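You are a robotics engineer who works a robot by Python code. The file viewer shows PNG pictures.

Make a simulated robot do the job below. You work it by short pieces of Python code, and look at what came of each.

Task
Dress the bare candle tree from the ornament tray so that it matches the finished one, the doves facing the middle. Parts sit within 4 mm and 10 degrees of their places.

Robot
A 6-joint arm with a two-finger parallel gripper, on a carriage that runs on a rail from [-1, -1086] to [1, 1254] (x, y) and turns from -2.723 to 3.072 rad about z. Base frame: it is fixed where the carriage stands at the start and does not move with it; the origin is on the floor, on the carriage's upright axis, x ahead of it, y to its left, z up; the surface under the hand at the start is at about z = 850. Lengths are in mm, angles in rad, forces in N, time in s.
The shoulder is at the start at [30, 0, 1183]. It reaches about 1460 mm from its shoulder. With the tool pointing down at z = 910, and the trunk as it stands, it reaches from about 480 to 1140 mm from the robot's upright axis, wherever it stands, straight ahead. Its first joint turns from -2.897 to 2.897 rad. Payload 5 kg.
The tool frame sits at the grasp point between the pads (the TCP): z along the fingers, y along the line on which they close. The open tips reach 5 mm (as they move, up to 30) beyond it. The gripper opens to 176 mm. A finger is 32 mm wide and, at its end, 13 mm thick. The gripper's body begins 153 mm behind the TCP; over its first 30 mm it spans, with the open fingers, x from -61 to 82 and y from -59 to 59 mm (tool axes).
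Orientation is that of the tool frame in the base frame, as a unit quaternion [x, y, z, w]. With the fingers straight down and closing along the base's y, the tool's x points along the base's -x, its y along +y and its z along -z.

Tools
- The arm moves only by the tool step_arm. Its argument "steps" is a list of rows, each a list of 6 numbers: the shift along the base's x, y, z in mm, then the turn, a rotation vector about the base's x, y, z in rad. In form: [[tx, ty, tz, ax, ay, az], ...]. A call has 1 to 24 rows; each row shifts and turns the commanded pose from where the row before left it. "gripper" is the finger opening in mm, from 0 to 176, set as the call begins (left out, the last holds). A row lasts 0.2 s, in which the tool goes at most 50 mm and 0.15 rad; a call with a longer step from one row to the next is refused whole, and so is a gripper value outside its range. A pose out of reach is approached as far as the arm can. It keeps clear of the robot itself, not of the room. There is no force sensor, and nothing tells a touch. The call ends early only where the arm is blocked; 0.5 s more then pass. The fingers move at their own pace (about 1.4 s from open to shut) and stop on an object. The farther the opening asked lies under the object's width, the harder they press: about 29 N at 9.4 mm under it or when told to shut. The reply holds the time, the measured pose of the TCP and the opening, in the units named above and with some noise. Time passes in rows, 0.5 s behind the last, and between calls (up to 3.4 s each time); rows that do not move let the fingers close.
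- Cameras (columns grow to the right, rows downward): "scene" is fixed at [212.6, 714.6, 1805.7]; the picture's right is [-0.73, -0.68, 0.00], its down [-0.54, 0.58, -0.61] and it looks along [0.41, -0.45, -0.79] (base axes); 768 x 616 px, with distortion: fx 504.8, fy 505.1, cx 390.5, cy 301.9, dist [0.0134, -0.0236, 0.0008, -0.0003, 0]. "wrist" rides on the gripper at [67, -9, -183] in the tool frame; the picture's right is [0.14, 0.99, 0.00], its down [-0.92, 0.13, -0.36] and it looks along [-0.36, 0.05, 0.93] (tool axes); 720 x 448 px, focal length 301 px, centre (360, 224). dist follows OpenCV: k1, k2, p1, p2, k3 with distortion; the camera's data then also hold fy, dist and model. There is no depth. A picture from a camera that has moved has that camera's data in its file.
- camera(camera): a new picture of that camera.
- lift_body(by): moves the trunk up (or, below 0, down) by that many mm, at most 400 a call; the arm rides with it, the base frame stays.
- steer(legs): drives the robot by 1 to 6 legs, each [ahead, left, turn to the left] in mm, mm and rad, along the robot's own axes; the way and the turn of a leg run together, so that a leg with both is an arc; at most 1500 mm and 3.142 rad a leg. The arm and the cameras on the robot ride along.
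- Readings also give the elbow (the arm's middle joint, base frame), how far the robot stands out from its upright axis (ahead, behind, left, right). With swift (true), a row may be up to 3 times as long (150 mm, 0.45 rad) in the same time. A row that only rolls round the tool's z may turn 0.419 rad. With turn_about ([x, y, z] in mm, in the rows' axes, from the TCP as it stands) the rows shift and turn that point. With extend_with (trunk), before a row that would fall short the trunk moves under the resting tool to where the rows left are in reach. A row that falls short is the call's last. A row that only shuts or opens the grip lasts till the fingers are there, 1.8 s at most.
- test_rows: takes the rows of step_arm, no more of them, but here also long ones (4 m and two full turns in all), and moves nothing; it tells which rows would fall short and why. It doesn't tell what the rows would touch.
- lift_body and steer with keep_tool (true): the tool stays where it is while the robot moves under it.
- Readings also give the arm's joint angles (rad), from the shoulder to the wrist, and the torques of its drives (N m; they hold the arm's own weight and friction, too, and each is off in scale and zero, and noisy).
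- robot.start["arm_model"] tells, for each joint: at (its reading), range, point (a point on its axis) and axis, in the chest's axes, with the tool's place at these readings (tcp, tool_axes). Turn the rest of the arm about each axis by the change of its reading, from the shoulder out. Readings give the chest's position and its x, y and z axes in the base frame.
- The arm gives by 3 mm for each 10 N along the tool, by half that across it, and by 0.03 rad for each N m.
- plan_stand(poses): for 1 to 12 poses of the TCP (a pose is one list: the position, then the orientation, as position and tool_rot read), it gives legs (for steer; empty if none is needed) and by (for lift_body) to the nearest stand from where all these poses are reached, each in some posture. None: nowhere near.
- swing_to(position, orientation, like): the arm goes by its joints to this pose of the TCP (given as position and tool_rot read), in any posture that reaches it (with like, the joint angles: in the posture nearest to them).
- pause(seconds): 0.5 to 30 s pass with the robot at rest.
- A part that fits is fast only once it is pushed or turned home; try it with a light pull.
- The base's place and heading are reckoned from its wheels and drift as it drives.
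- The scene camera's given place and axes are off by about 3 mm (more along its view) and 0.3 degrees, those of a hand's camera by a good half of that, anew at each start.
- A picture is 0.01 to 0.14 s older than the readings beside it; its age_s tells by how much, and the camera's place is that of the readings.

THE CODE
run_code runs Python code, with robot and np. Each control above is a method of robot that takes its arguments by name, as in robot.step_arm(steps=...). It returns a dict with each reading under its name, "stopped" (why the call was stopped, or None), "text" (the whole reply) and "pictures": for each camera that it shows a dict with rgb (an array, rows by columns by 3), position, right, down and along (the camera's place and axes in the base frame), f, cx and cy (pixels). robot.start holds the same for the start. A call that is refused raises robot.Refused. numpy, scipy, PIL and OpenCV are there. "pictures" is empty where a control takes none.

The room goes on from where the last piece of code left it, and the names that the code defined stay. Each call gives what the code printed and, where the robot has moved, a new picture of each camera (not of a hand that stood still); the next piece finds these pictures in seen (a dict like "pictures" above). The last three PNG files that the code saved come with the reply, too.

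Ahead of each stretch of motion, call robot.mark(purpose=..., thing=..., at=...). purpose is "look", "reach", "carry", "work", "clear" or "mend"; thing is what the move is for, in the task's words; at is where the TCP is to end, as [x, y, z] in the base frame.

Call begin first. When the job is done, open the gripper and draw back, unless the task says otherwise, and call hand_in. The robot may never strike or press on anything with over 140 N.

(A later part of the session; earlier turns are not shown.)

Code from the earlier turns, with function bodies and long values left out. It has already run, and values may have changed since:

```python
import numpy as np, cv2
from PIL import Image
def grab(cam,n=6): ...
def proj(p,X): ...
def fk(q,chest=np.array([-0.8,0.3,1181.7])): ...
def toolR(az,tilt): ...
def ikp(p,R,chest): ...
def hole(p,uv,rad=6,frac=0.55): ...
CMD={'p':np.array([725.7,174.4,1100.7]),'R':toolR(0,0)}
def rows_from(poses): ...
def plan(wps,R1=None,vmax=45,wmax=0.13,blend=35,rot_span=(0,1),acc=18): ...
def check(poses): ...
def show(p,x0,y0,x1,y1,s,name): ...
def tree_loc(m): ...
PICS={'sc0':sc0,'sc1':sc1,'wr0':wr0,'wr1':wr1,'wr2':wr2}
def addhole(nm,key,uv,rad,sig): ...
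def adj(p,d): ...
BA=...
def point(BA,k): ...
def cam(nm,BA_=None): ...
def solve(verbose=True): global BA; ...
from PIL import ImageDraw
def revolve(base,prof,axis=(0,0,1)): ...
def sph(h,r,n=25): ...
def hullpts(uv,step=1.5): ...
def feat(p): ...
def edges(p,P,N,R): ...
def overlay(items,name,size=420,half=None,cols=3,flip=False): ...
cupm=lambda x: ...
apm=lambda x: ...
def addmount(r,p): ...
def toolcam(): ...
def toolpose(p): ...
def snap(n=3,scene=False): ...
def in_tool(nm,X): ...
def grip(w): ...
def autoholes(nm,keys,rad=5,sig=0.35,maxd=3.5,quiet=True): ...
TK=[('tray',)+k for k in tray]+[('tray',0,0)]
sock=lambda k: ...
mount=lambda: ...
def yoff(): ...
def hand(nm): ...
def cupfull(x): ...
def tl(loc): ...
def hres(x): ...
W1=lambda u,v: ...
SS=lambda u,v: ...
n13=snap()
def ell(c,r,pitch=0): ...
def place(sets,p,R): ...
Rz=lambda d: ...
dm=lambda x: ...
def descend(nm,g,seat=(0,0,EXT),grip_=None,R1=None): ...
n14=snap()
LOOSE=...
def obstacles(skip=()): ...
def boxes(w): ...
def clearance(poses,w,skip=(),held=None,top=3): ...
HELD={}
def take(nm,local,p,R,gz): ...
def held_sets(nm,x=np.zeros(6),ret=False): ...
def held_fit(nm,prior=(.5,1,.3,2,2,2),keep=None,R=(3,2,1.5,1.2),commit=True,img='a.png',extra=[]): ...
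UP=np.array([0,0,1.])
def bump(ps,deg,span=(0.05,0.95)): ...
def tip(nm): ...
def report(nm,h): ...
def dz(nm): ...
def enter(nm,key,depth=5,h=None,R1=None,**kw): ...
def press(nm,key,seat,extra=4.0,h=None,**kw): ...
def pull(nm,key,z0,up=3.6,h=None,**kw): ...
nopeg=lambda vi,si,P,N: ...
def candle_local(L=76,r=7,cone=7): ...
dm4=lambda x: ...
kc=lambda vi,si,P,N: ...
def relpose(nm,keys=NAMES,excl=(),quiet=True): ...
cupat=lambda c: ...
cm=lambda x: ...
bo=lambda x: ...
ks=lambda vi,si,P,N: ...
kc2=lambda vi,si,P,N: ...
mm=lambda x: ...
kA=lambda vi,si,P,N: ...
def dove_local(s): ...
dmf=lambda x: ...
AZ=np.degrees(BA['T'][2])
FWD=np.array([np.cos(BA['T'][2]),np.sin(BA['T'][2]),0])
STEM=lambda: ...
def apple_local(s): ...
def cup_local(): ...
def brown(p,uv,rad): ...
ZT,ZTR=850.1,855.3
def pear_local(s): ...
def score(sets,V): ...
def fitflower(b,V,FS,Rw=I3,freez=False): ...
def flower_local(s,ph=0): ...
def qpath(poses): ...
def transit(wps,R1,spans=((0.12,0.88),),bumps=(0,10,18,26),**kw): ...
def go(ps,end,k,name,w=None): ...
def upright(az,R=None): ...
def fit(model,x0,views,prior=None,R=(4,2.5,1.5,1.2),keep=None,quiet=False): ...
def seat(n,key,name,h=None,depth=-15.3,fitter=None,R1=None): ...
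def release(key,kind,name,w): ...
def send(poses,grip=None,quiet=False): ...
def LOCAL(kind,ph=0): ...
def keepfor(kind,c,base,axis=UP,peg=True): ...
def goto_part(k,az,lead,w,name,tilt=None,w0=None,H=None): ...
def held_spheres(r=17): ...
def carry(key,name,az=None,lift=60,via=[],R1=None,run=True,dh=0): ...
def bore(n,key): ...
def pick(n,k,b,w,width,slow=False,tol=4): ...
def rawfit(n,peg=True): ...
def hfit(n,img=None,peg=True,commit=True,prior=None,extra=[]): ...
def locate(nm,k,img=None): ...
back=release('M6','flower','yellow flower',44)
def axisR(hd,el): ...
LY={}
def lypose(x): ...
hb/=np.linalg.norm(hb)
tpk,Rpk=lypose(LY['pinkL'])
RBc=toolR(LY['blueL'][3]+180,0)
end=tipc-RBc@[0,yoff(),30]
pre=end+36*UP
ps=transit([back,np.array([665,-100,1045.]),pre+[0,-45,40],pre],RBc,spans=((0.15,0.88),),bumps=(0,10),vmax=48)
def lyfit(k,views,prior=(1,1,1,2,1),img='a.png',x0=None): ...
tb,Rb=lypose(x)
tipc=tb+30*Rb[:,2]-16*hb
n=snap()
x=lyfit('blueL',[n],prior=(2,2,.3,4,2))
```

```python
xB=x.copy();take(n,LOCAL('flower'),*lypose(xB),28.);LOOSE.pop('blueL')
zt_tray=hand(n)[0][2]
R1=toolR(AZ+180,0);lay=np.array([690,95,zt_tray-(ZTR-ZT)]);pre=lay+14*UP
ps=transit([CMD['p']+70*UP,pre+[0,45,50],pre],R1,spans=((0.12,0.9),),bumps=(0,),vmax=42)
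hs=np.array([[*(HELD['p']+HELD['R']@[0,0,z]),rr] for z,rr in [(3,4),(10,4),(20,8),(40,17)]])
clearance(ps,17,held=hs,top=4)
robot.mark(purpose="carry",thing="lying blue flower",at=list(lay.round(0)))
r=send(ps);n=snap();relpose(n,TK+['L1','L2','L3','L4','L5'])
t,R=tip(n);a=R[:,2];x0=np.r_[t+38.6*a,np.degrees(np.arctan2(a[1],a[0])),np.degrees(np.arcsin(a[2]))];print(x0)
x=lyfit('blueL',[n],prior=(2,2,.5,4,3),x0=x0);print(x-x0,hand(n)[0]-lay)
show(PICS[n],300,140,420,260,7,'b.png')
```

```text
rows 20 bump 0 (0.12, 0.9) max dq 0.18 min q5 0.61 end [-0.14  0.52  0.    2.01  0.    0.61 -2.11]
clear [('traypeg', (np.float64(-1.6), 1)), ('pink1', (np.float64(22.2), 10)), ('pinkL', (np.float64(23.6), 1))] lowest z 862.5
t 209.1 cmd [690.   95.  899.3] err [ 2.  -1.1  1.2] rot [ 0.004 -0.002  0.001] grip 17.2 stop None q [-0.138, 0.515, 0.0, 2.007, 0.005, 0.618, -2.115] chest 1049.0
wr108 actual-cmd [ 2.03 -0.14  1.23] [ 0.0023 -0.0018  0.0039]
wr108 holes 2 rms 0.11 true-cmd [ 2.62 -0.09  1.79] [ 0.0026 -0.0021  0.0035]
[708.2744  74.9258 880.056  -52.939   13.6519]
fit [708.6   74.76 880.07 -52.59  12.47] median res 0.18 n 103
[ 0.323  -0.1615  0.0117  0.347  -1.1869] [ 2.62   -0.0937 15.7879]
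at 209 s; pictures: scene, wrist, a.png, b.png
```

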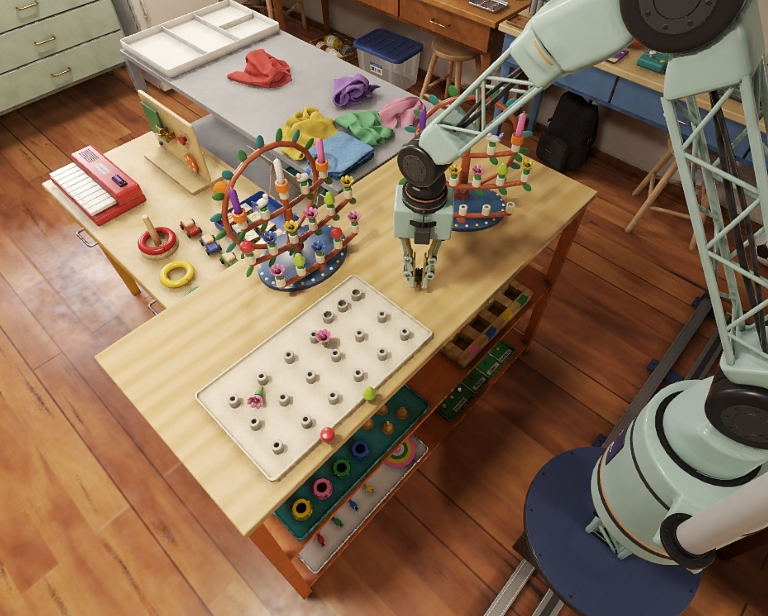

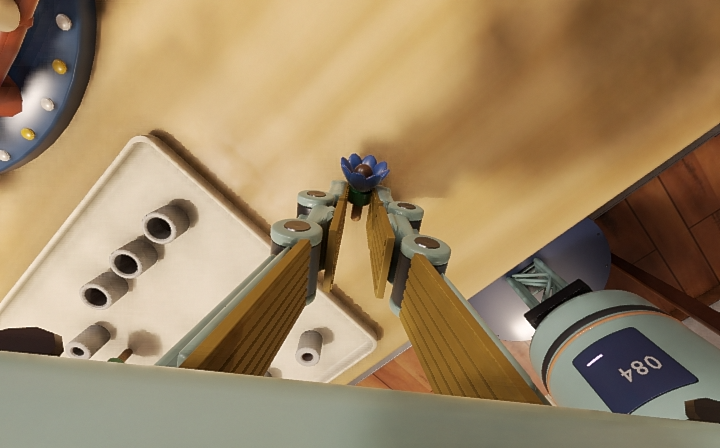

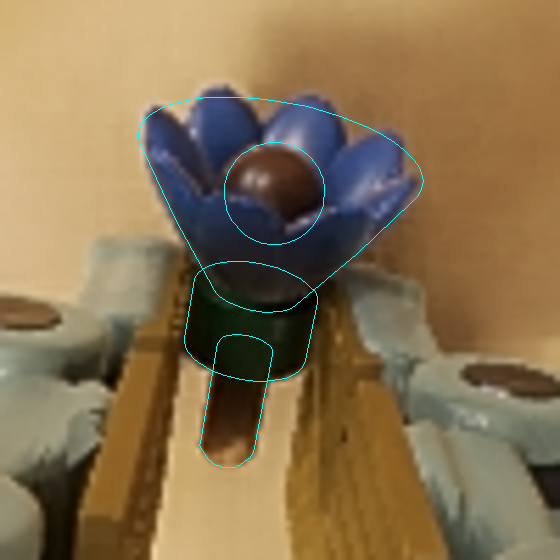

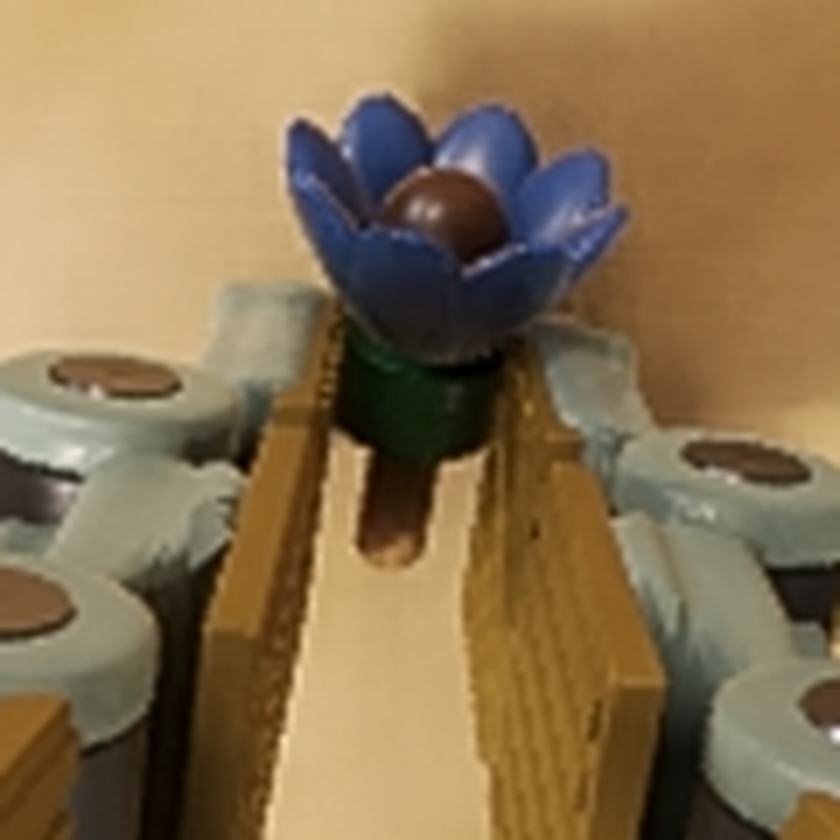

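```python
p0=CMD['p'].copy();D=hand(n)[0][2]-lay[2]+0.3
send([(p0-UP*D*a,CMD['R']) for a in (0.4,0.8,1)],quiet=True);n=snap();relpose(n,TK);print(hand(n)[0]-lay)
nlay=n;t,R=tip(n);a=R[:,2];x0=np.r_[t+38.6*a,np.degrees(np.arctan2(a[1],a[0])),np.degrees(np.arcsin(a[2]))];print(x0)
robot.mark(purpose="clear",thing="lying blue flower",at=list(CMD['p'].round(0)))
grip(48);n=snap();relpose(n,TK);PICS['sc4']=grab('scene',5)
x0[2]=869.6-5.2;x0[4]=14.7
x=lyfit('blueL',[n],prior=(3,3,.2,6,.5),x0=x0);print(x-x0)
```

```text
wr109 actual-cmd [ 2.41 -1.4   1.8 ] [ 0.0022 -0.0042  0.0007]
wr109 holes 1 rms 0.14 true-cmd [ 1.33 -1.07  2.54] [ 0.0025 -0.0037  0.001 ]
[ 1.3327 -1.0695  0.4477]
[706.9694  73.9075 864.743  -53.1004  13.7119]
grip 47.7 t 210.7 None
wr110 actual-cmd [ 2.71 -1.26  1.78] [ 0.0018 -0.0041  0.0005]
wr110 holes 1 rms 0.1 true-cmd [ 2.01 -1.88  1.49] [ 0.0015 -0.0039  0.0007]
fit [707.9   73.45 864.4  -52.1   14.64] median res 0.19 n 103
[ 0.9298 -0.4546  0.0004  0.9961 -0.0628]
at 211 s; pictures: scene, wrist, a.png
```

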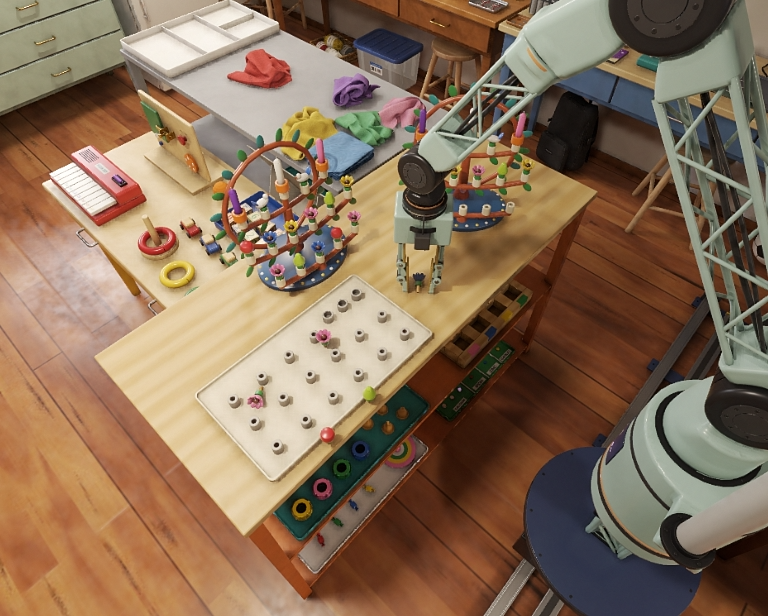

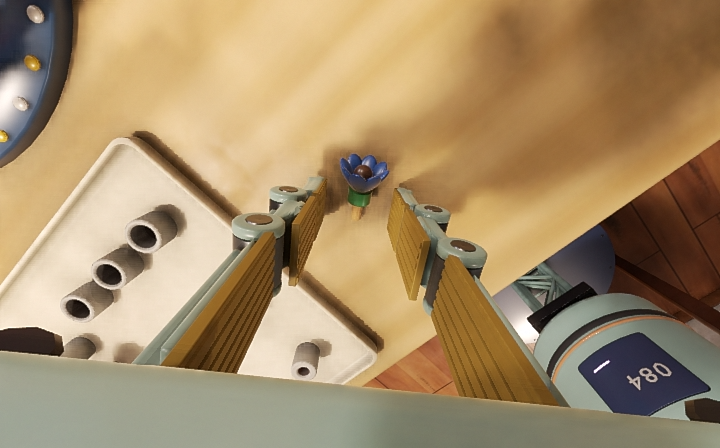

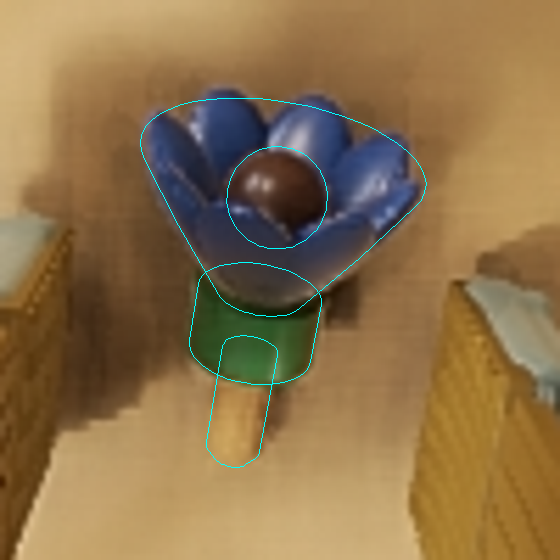

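```python
LY['blueL']=x;tb,Rb=lypose(x);rim=tb+43.2*Rb[:,2];nprev=n
R1=toolR(x[3]+180,22);tp,tR=hand(n);seatv=np.array([4,yoff(),22.0])
d=rim-(tp+R1@CMD['R'].T@tR@seatv);end=CMD['p']+d
ps=plan([CMD['p']+d*0.55+7*UP,end],R1,vmax=20,wmax=0.1,acc=10,blend=20,rot_span=(0.05,0.9));check(ps);clearance(ps,48,top=3)
print([round((p+R@[16,0,30])[2]+(tp-CMD['p'])[2],1) for p,R in ps])
robot.mark(purpose="reach",thing="lying blue flower",at=list(end.round(0)))
send(ps);n=snap();relpose(n,TK)
x=lyfit('blueL',[n,nprev],prior=(1,1,.3,2,.7));tb,Rb=lypose(x);print('rim in hand',in_tool(n,tb+43.2*Rb[:,2])[0]-seatv)
x1=lyfit('blueL',[n],prior=(1,1,.01,2,.01),x0=x,img='b.png');t1,R1_=lypose(x1);print('rim in hand',in_tool(n,t1+43.2*R1_[:,2])[0]-seatv)
```

```text
rows 7 max dq [0.04 0.03 0.   0.04 0.09 0.08 0.1 ] min q5 0.59 q6 -2.52 -2.11 end [ 0.04  0.66  0.    1.82  0.36  0.95 -2.52]
clear [] lowest z 852.2
[np.float64(856.0), np.float64(857.3), np.float64(857.9), np.float64(857.8), np.float64(857.0), np.float64(855.0), np.float64(853.7)]
t 212.4 cmd [711.1  68.1 886. ] err [ 2.9 -1.9  1.9] rot [ 0.003 -0.     0.002] grip 47.7 stop None q [0.044, 0.656, 0.0, 1.812, 0.36, 0.962, -2.527] chest 1048.9
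wr111 actual-cmd [ 3.06 -1.    1.68] [ 0.0017 -0.0035  0.0018]
wr111 holes 2 rms 0.09 true-cmd [ 2.11 -0.88  2.51] [ 0.0021 -0.0031  0.0024]
fit [707.93  73.57 864.58 -51.75  14.13] median res 0.27 n 167
rim in hand [0.9675 0.5541 0.5548]
fit [707.71  74.06 864.58 -51.52  14.13] median res 0.21 n 72
rim in hand [0.4838 0.4172 0.7507]
at 212 s; pictures: scene, wrist, a.png, b.png
```

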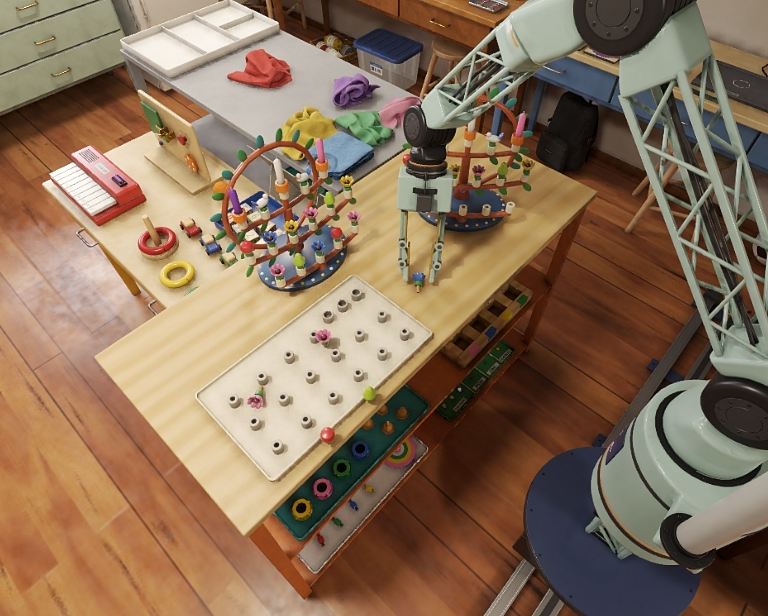

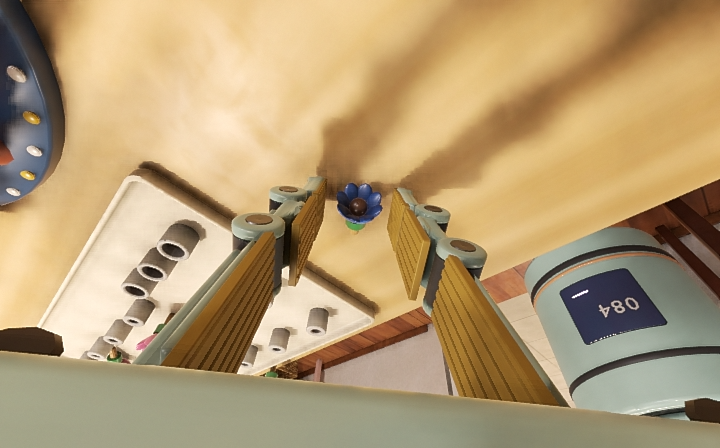

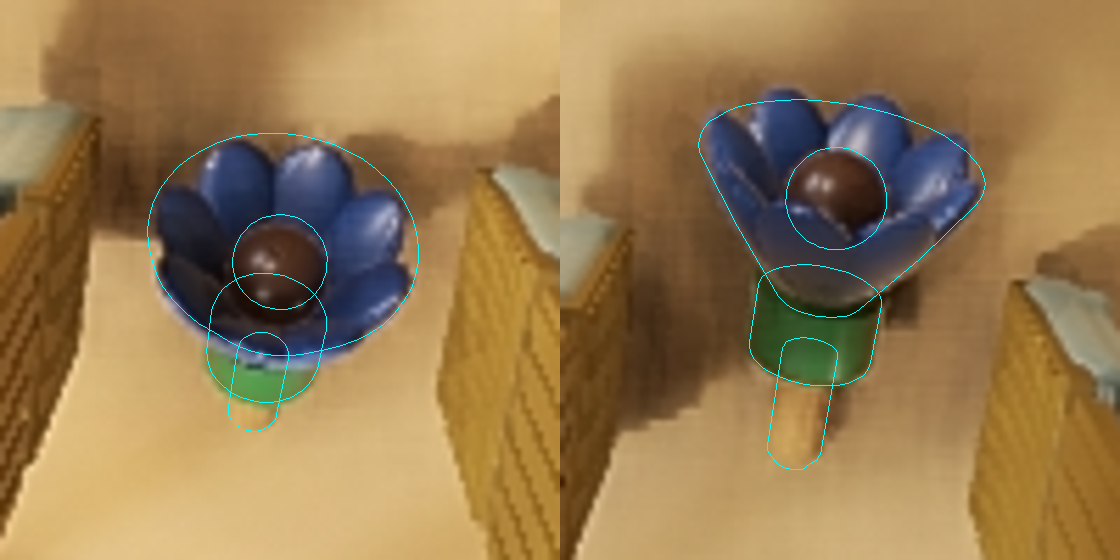

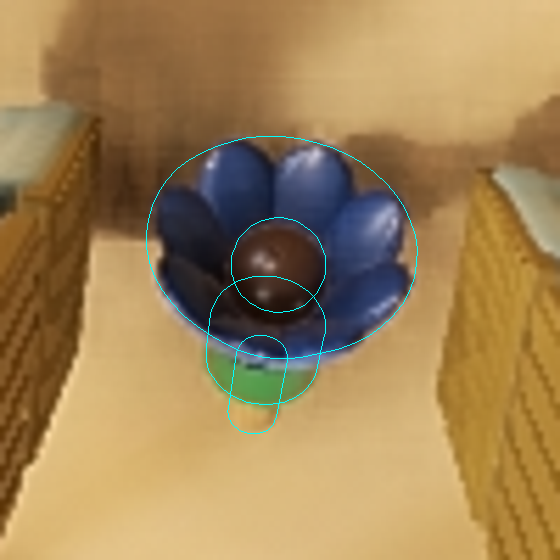

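```python
x0=x.copy();x0[2]=864.3;x0[4]=16.8;x0[:2]-=1.0*Rb[:2,2]
xr=lyfit('blueL',[n,nprev],prior=(1,1,.01,2,.01),x0=x0)
xr1=lyfit('blueL',[n],prior=(1,1,.01,2,.01),x0=xr,img='c.png')
take(n,LOCAL('flower'),*lypose(xr1),43.);HELD['kind']='flower';HELD['n0']=n
r=grip(18);n=snap();relpose(n,TK);hfit(n,'b.png')
```

```text
fit [707.7   73.97 864.3  -51.36  16.8 ] median res 0.33 n 166
fit [707.25  74.91 864.3  -50.85  16.8 ] median res 0.3 n 67
grip 32.9 t 213.2 None
wr112 actual-cmd [ 3.09 -1.07  1.52] [ 0.0017 -0.0041  0.0015]
wr112 holes 2 rms 0.1 true-cmd [ 2.08 -0.9   2.36] [ 0.0022 -0.0038  0.0021]
bias [ 0.26 -0.09  0.05 -0.17 -0.85  0.  ]
in-hand since grip: shift [-0.29 -0.33 -0.02] turn deg [-0.7  0.  -0. ]
at 213 s; pictures: scene, wrist, a.png, c.png, b.png
```

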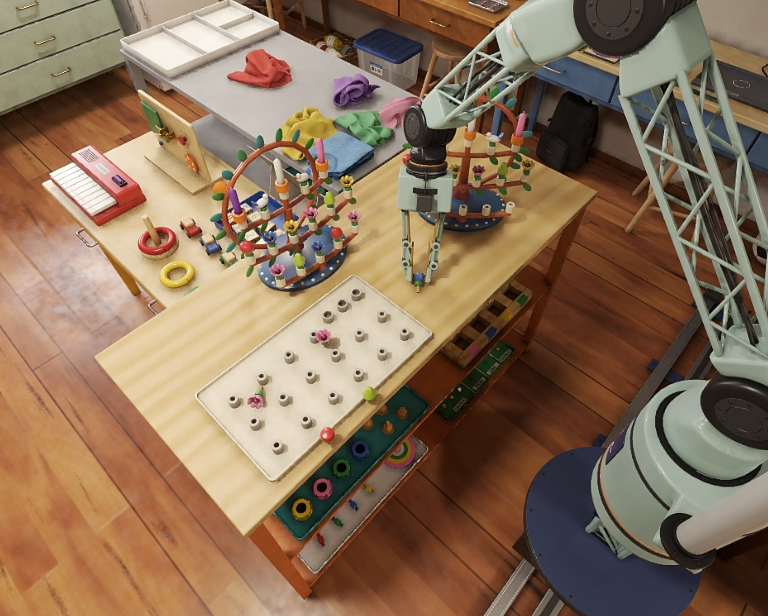

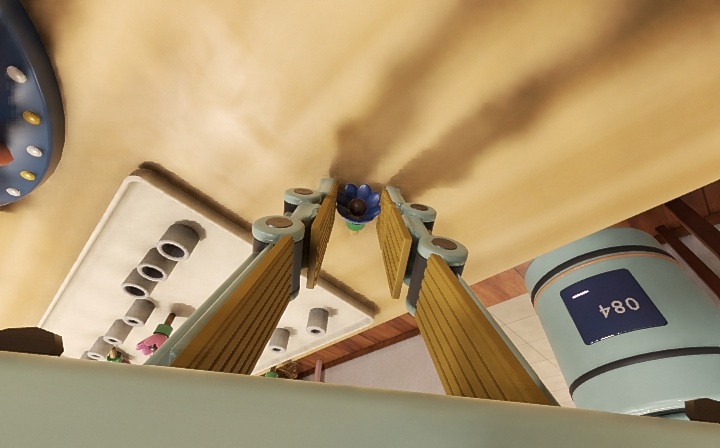

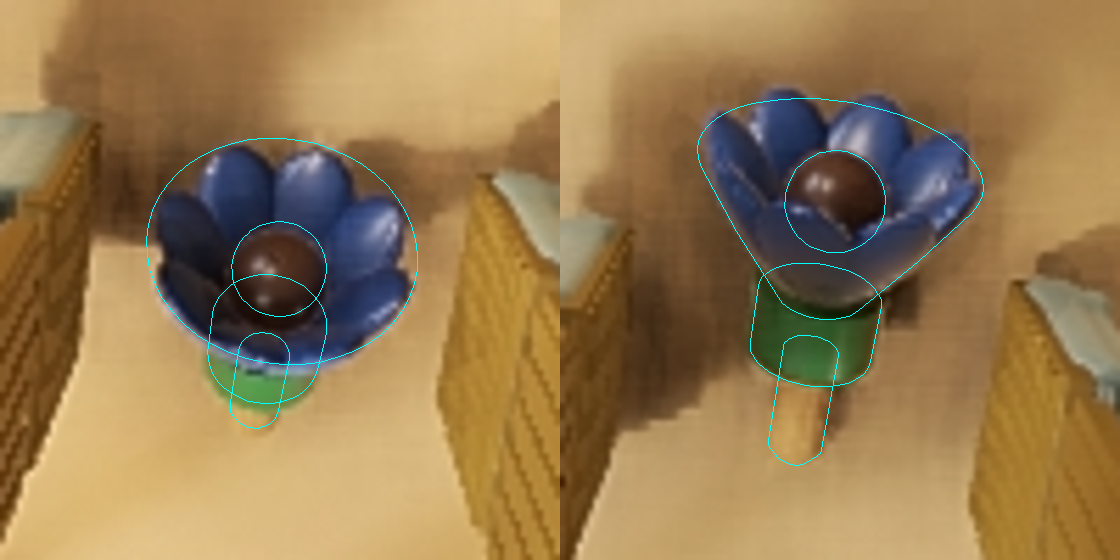

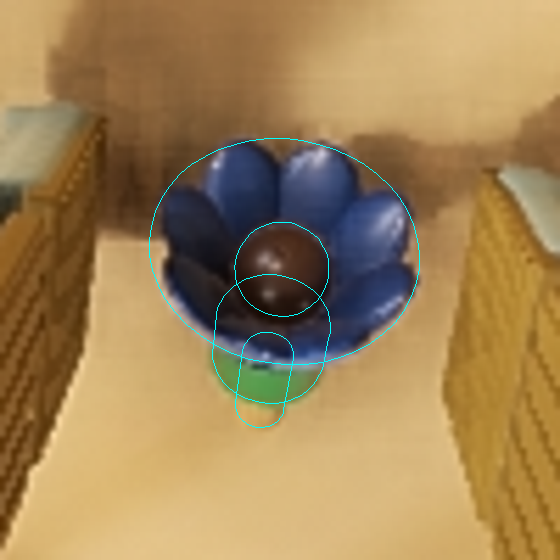

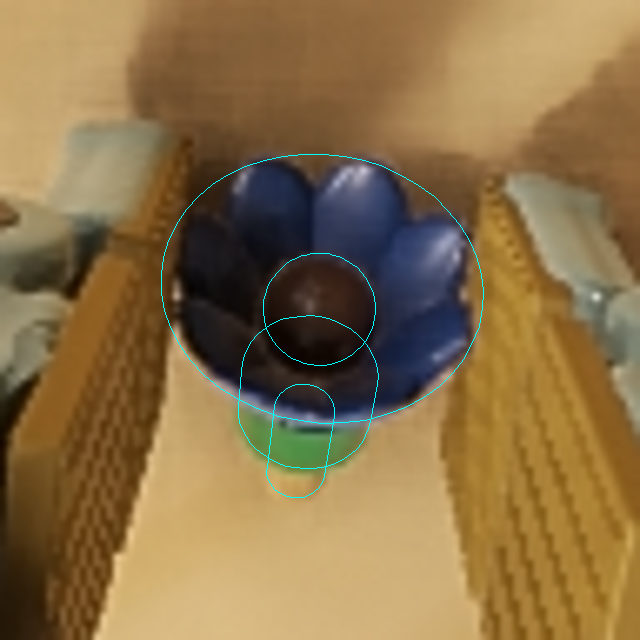

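```python
R1=upright(0,CMD['R']);print(R1[:,2],np.degrees(np.arccos(-R1[2,2])))
pre=point(BA,'L3')+13*UP-R1@HELD['p']
ps=transit([CMD['p']+95*UP+[0,-5,0],pre-70*FWD+28*UP,pre],R1,spans=((0.08,0.85),(0.08,0.65)),bumps=(0,),vmax=40,wmax=0.12)
hs=np.array([[*(HELD['p']+HELD['R']@[0,0,z]),rr] for z,rr in [(3,4),(10,4),(20,8),(40,17)]])
clearance(ps,33,held=hs,top=5);print([round((p+R@HELD['p'])[2],0) for p,R in ps])
full=ps+[(pre-29*UP,R1),(pre-50*R1[:,2],R1)];clearance(full,45,top=4);print(qpath(full).round(2));print(robot.test_rows(steps=rows_from(full))['text'])
```

```text
[ 0.5043 -0.5946 -0.6262] 51.22999290455611
rows 17 bump 0 (0.08, 0.65) max dq 0.26 min q5 0.56 end [-0.1   0.47  0.    2.3  -1.84  0.73 -0.44]
clear [('bareL3', (np.float64(8.0), 17)), ('bareM3part', (np.float64(20.4), 17)), ('bareM4part', (np.float64(20.5), 17)), ('bareM4', (np.float64(27.3), 17)), ('bareM3', (np.float64(28.1), 17))] lowest z 855.5
[np.float64(861.0), np.float64(883.0), np.float64(897.0), np.float64(909.0), np.float64(918.0), np.float64(924.0), np.float64(928.0), np.float64(930.0), np.float64(931.0), np.float64(933.0), np.float64(936.0), np.float64(940.0), np.float64(946.0), np.float64(948.0), np.float64(938.0), np.float64(928.0), np.float64(925.0)]
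clear [('bareL4', (np.float64(15.9), 18)), ('bareL3', (np.float64(15.9), 18)), ('bareL2', (np.float64(16.5), 18)), ('bareM3part', (np.float64(20.4), 17))] lowest z 855.5
[[ 0.04  0.66  0.    1.81  0.36  0.96 -2.53]
 [ 0.04  0.64  0.    1.81  0.35  0.97 -2.52]
 [ 0.03  0.61  0.    1.82  0.32  0.97 -2.48]
 [-0.    0.55  0.    1.85  0.24  0.9  -2.39]
 [-0.04  0.5   0.    1.89  0.14  0.82 -2.29]
 [-0.08  0.46  0.    1.93  0.02  0.75 -2.17]
 [-0.11  0.42  0.    1.97 -0.13  0.69 -2.02]
 [-0.15  0.4   0.    2.02 -0.31  0.63 -1.85]
 [-0.18  0.38  0.    2.07 -0.53  0.58 -1.63]
 [-0.21  0.37  0.    2.12 -0.78  0.56 -1.38]
 [-0.24  0.37  0.    2.18 -1.03  0.58 -1.12]
 [-0.26  0.38  0.    2.23 -1.27  0.63 -0.88]
 [-0.28  0.39  0.    2.28 -1.46  0.7  -0.66]
 [-0.29  0.41  0.    2.33 -1.63  0.79 -0.49]
 [-0.22  0.4   0.    2.34 -1.71  0.77 -0.48]
 [-0.15  0.43  0.    2.33 -1.78  0.75 -0.46]
 [-0.12  0.46  0.    2.31 -1.82  0.74 -0.44]
 [-0.1   0.47  0.    2.3  -1.84  0.73 -0.44]
 [-0.1   0.51  0.    2.31 -1.9   0.75 -0.35]
 [-0.17  0.4   0.    2.32 -1.73  0.75 -0.51]]
every row is in reach
at 213 s; pictures: scene, wrist
```

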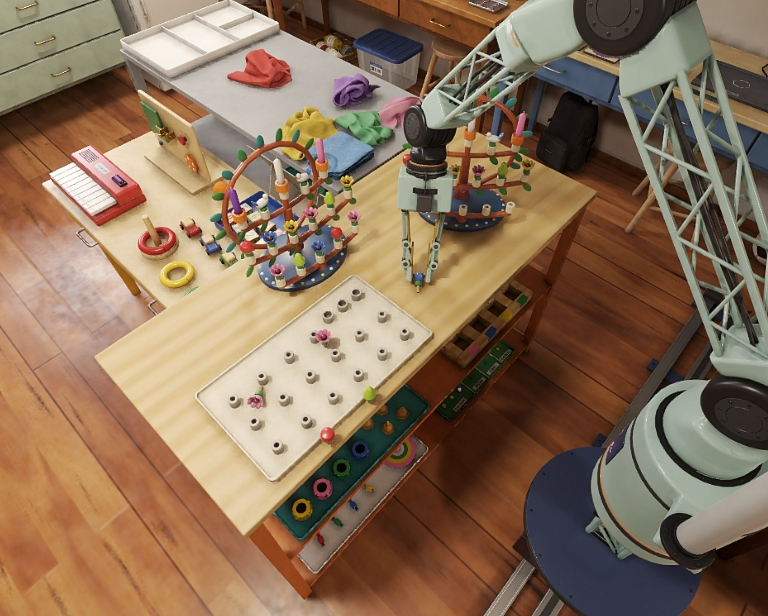

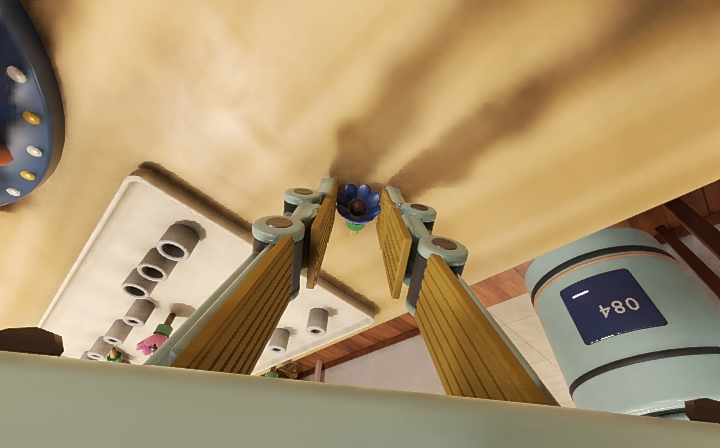

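```python
robot.mark(purpose="carry",thing="blue flower",at=list((pre-29*UP).round(0)))
send(ps);n=snap();relpose(n,quiet=False);hfit(n,'c.png',extra=sock('L3'));report(n,point(BA,'L3'))
show(PICS[n],310,165,410,285,8,'a.png')
```

```text
t 217.1 cmd [ 742.2 -140.6  980.3] err [ 2.  -1.8  1.2] rot [-0.005 -0.003  0.006] grip 32.9 stop None q [-0.099, 0.463, 0.0, 2.299, -1.85, 0.731, -0.44] chest 1049.0
wr113 actual-cmd [ 1.49 -1.46  1.39] [-0.006  -0.0026  0.0078]
L1 [ 0.19 -0.49] 0.89 94 True
L2 [-2.97 -8.58] 2.21 86 False
L3 [ 3.3  -3.33] 4.69 83 False
L4 [-6.91  2.27] 3.47 83 False
L5 [ 0.04 -0.89] 0.86 87 True
wr113 holes 2 rms 0.11 true-cmd [ 1.19 -1.05  1.23] [-0.0057 -0.0026  0.0075]
in-hand since grip: shift [-0.16 -0.16 -0.04] turn deg [-0.   0.1 -0. ]
tip-hole [ 1.65 -1.31 14.46] tilt 0.6 axis [-0.009  0.003] heading -50.4
at 217 s; pictures: scene, wrist, c.png, a.png
```

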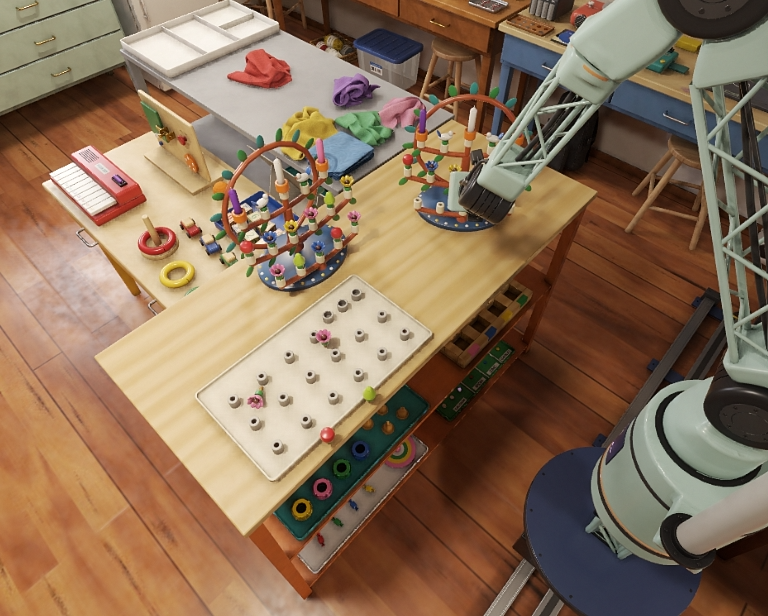

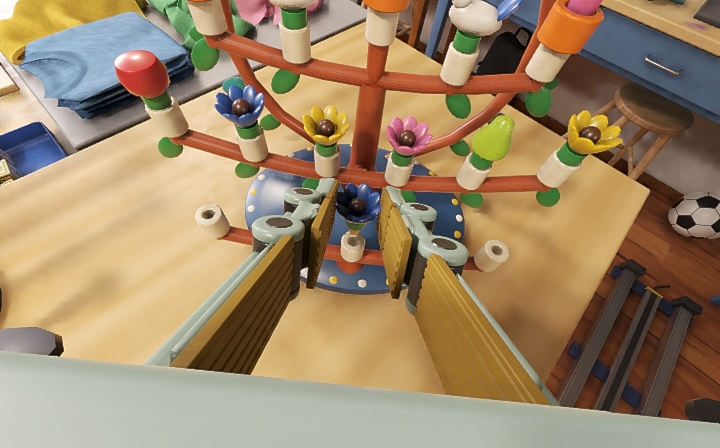

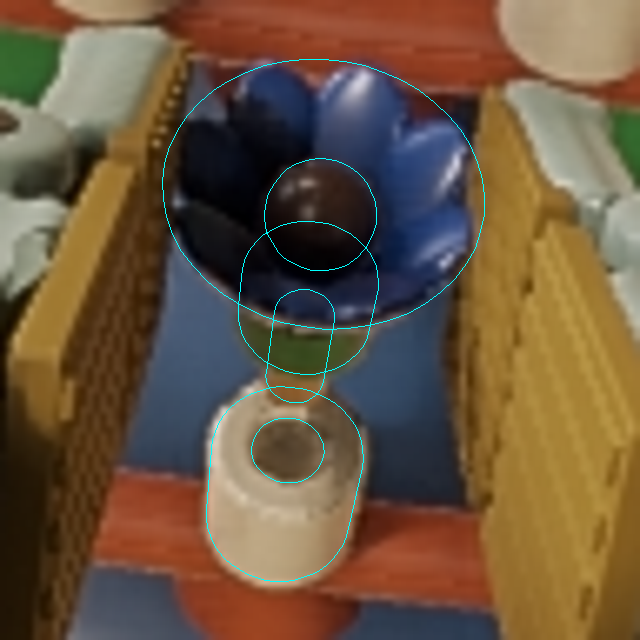

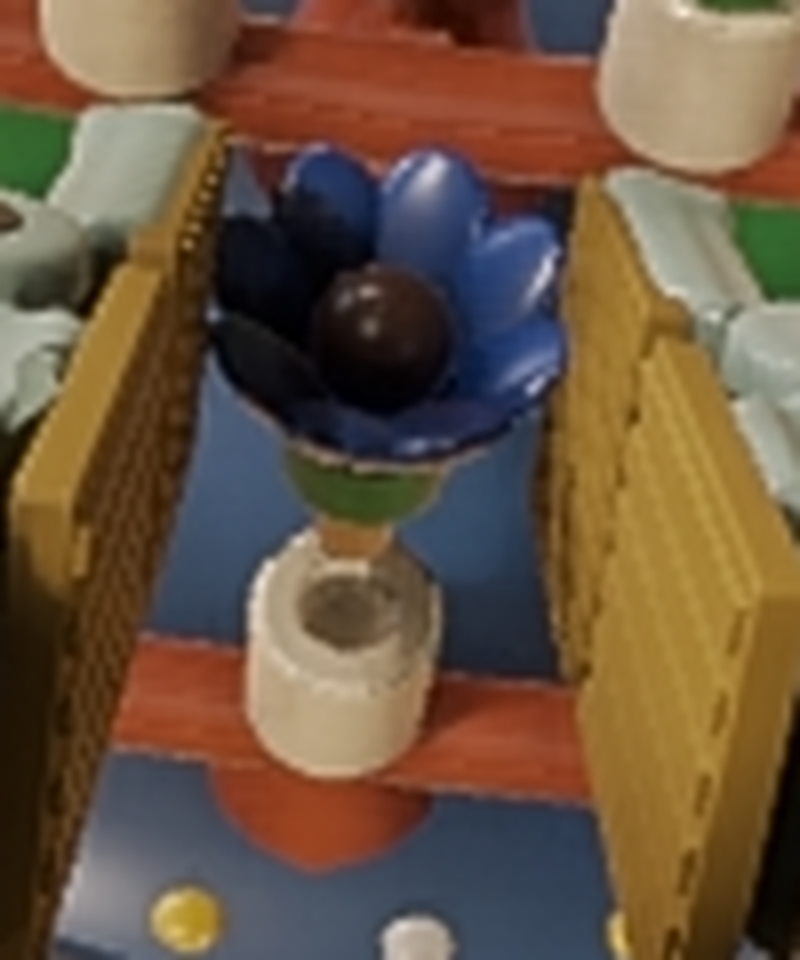

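```python
n=seat(n,'L3','blue flower')
back=release('L3','flower','blue flower',43)
p=PICS['wr110'];x0,y0,s=262,168,14
im=Image.fromarray(p['rgb'].astype(np.uint8)).crop((x0,y0,x0+72,y0+62)).resize((72*s,62*s),Image.BICUBIC);d=ImageDraw.Draw(im);tc=toolcam()
for t_,col in ((0,(255,0,0)),(13,(0,255,255)),(16,(255,255,0)),(19,(255,0,255))):
    uv=(proj(tc,[[16,yoff()-23.85-t_,z] for z in (30,20,10,0,-10)])-[x0,y0])*s;d.line([tuple(a) for a in uv],fill=col)
    for a in uv: d.ellipse([a[0]-3,a[1]-3,a[0]+3,a[1]+3],outline=col)
im.save('a.png');show(PICS['sc4'],390,235,455,300,14,'c.png')
```

```text
wr114 actual-cmd [ 1.8  -0.58 -0.78] [-0.0049 -0.002   0.0061]
wr114 holes 2 rms 0.13 true-cmd [ 1.39 -0.8   0.55] [-0.0052 -0.002   0.006 ]
in-hand since grip: shift [-0.21 -0.24 -0.04] turn deg [ 1.6  0.1 -0. ]
tip-hole [ 0.14  0.26 -6.2 ] tilt 0.5 axis [-0.009  0.003] heading -50.5
wr115 actual-cmd [ 3.59 -0.8   3.69] [-0.0058 -0.005   0.0062]
wr115 holes 2 rms 0.09 true-cmd [ 1.66 -1.    3.11] [-0.0059 -0.0043  0.006 ]
in-hand since grip: shift [-0.37 -0.3  -0.07] turn deg [ 0.7 -3.2 -0. ]
tip-hole [  0.47  -0.11 -15.5 ] tilt 0.7 axis [-0.011  0.003] heading -50.5
give 2.56
grip 43.0 t 220.0 None
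at 220 s; pictures: scene, wrist, b.png, a.png, c.png
```

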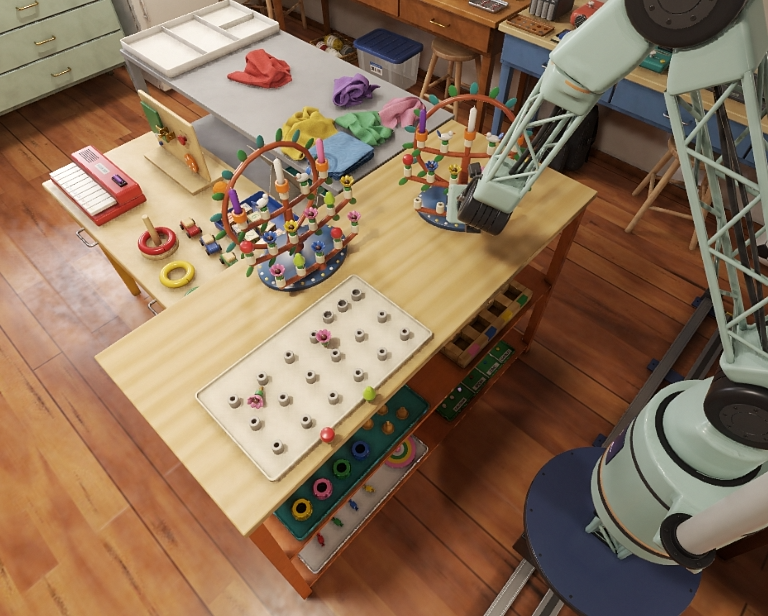

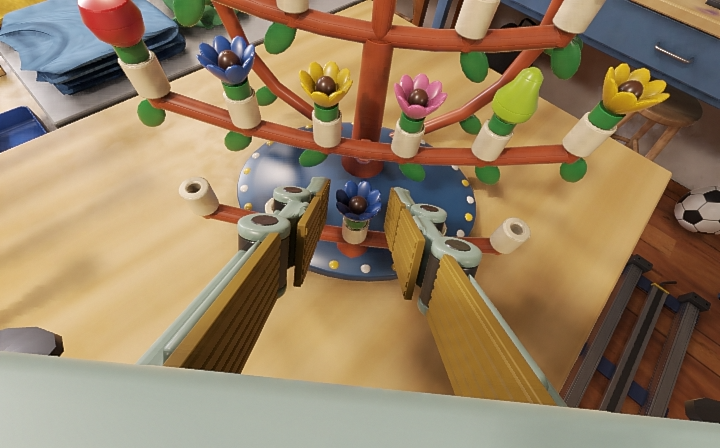

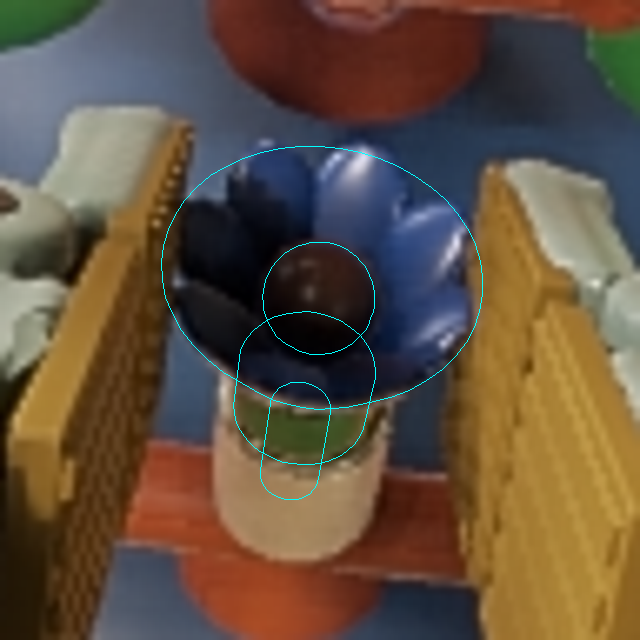

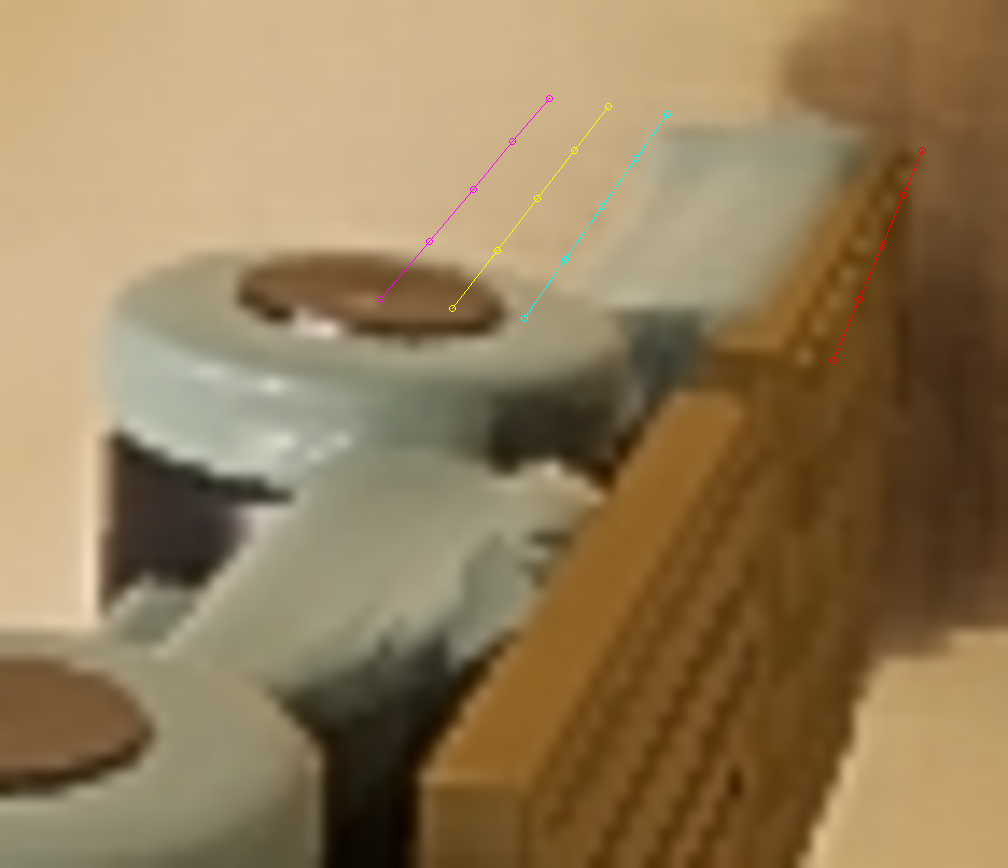

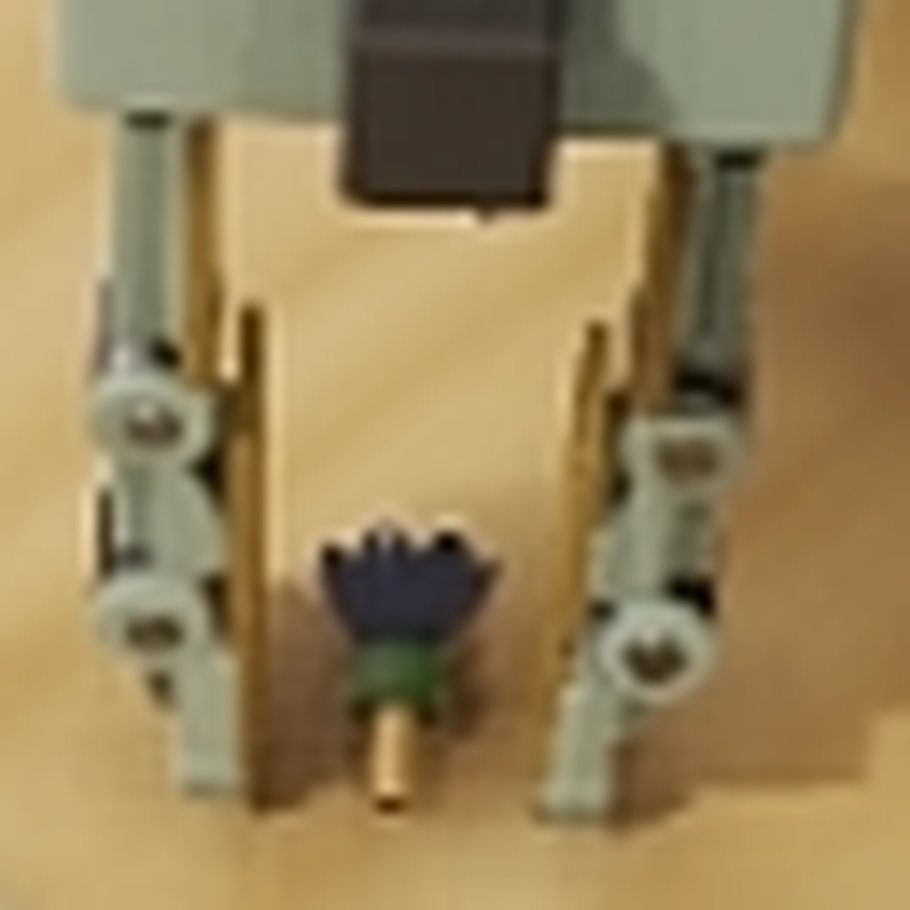

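```python
x0=LY['pinkL'].copy();x0[2]=869.5;x0[4]=16.8
xp=lyfit('pinkL',['wr81','wr75',n13,'wr1','wr82','wr76'],prior=(2,2,.2,3,.3),x0=x0,img='b.png');LY['pinkL']=xp
tpk,Rpk=lypose(xp);rim=tpk+43.2*Rpk[:,2];RP=toolR(xp[3],-28)
for k in [(2,5),(1,4),(1,5),(2,4)]: print(k,((point(BA,('tray',)+k)-rim)@np.stack([Rpk[:,2]*[1,1,0]/np.cos(np.radians(16.8)),RP[:,1],UP],1)).round(1))
seatv=np.array([-4,yoff()-2.7,22.0]);end=rim-RP@seatv;pre=end+28*UP
print('low corner',(end+RP@[-16,0,30])[2])
ps=transit([back,back+np.array([-15,60,25]),pre+[0,-50,50],pre],RP,spans=((0.15,0.88),(0.1,0.6)),bumps=(0,-10,10),vmax=48)
clearance(ps,43,top=4);print(robot.test_rows(steps=rows_from(ps+[(end,RP)]))['text'])
robot.mark(purpose="reach",thing="lying pink flower",at=list(end.round(0)))
send(ps);n=snap();relpose(n,TK)
xp=lyfit('pinkL',[n,'wr81','wr75',n13],prior=(1,1,.2,2,.3));tpk,Rpk=lypose(xp);rim=tpk+43.2*Rpk[:,2]
print('rim in hand',in_tool(n,rim)[0],'tray peg',in_tool(n,point(BA,('tray',2,5)))[0])
```

```text
fit [731.41 549.94 869.63 126.39  16.36] median res 0.31 n 358
(2, 5) [  0.  -45.4   6.4]
(1, 4) [-15.3  53.7   6.4]
(1, 5) [42.2 10.4  6.4]
(2, 4) [-57.5  -2.2   6.4]
low corner 858.2328866757649
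rows 18 bump 0 (0.15, 0.88) max dq 0.12 min q5 0.75 end [-0.85  0.82  0.    1.39 -0.54  1.11 -1.07]
clear [('bareL3part', (np.float64(3.5), 1)), ('pinkL', (np.float64(9.5), 18)), ('traypeg', (np.float64(10.7), 18)), ('bareL3', (np.float64(16.7), 1))] lowest z 886.2
every row is in reach
t 224.1 cmd [722.4 557.2 920.2] err [1.1 0.1 4. ] rot [-0.008 -0.005  0.002] grip 43.0 stop None q [-0.852, 0.815, 0.0, 1.393, -0.546, 1.114, -1.066] chest 1049.0
wr116 actual-cmd [ 0.93 -0.89  3.67] [-0.0077 -0.0069  0.006 ]
wr116 holes 12 rms 0.12 true-cmd [-0.26 -1.1   4.13] [-0.0073 -0.0068  0.0049]
fit [731.63 549.99 869.69 126.    16.27] median res 0.3 n 270
rim in hand [-20.1022  -3.9321  49.8432] tray peg [-17.0055 -49.1288  44.4171]
at 224 s; pictures: scene, wrist, b.png, a.png
```

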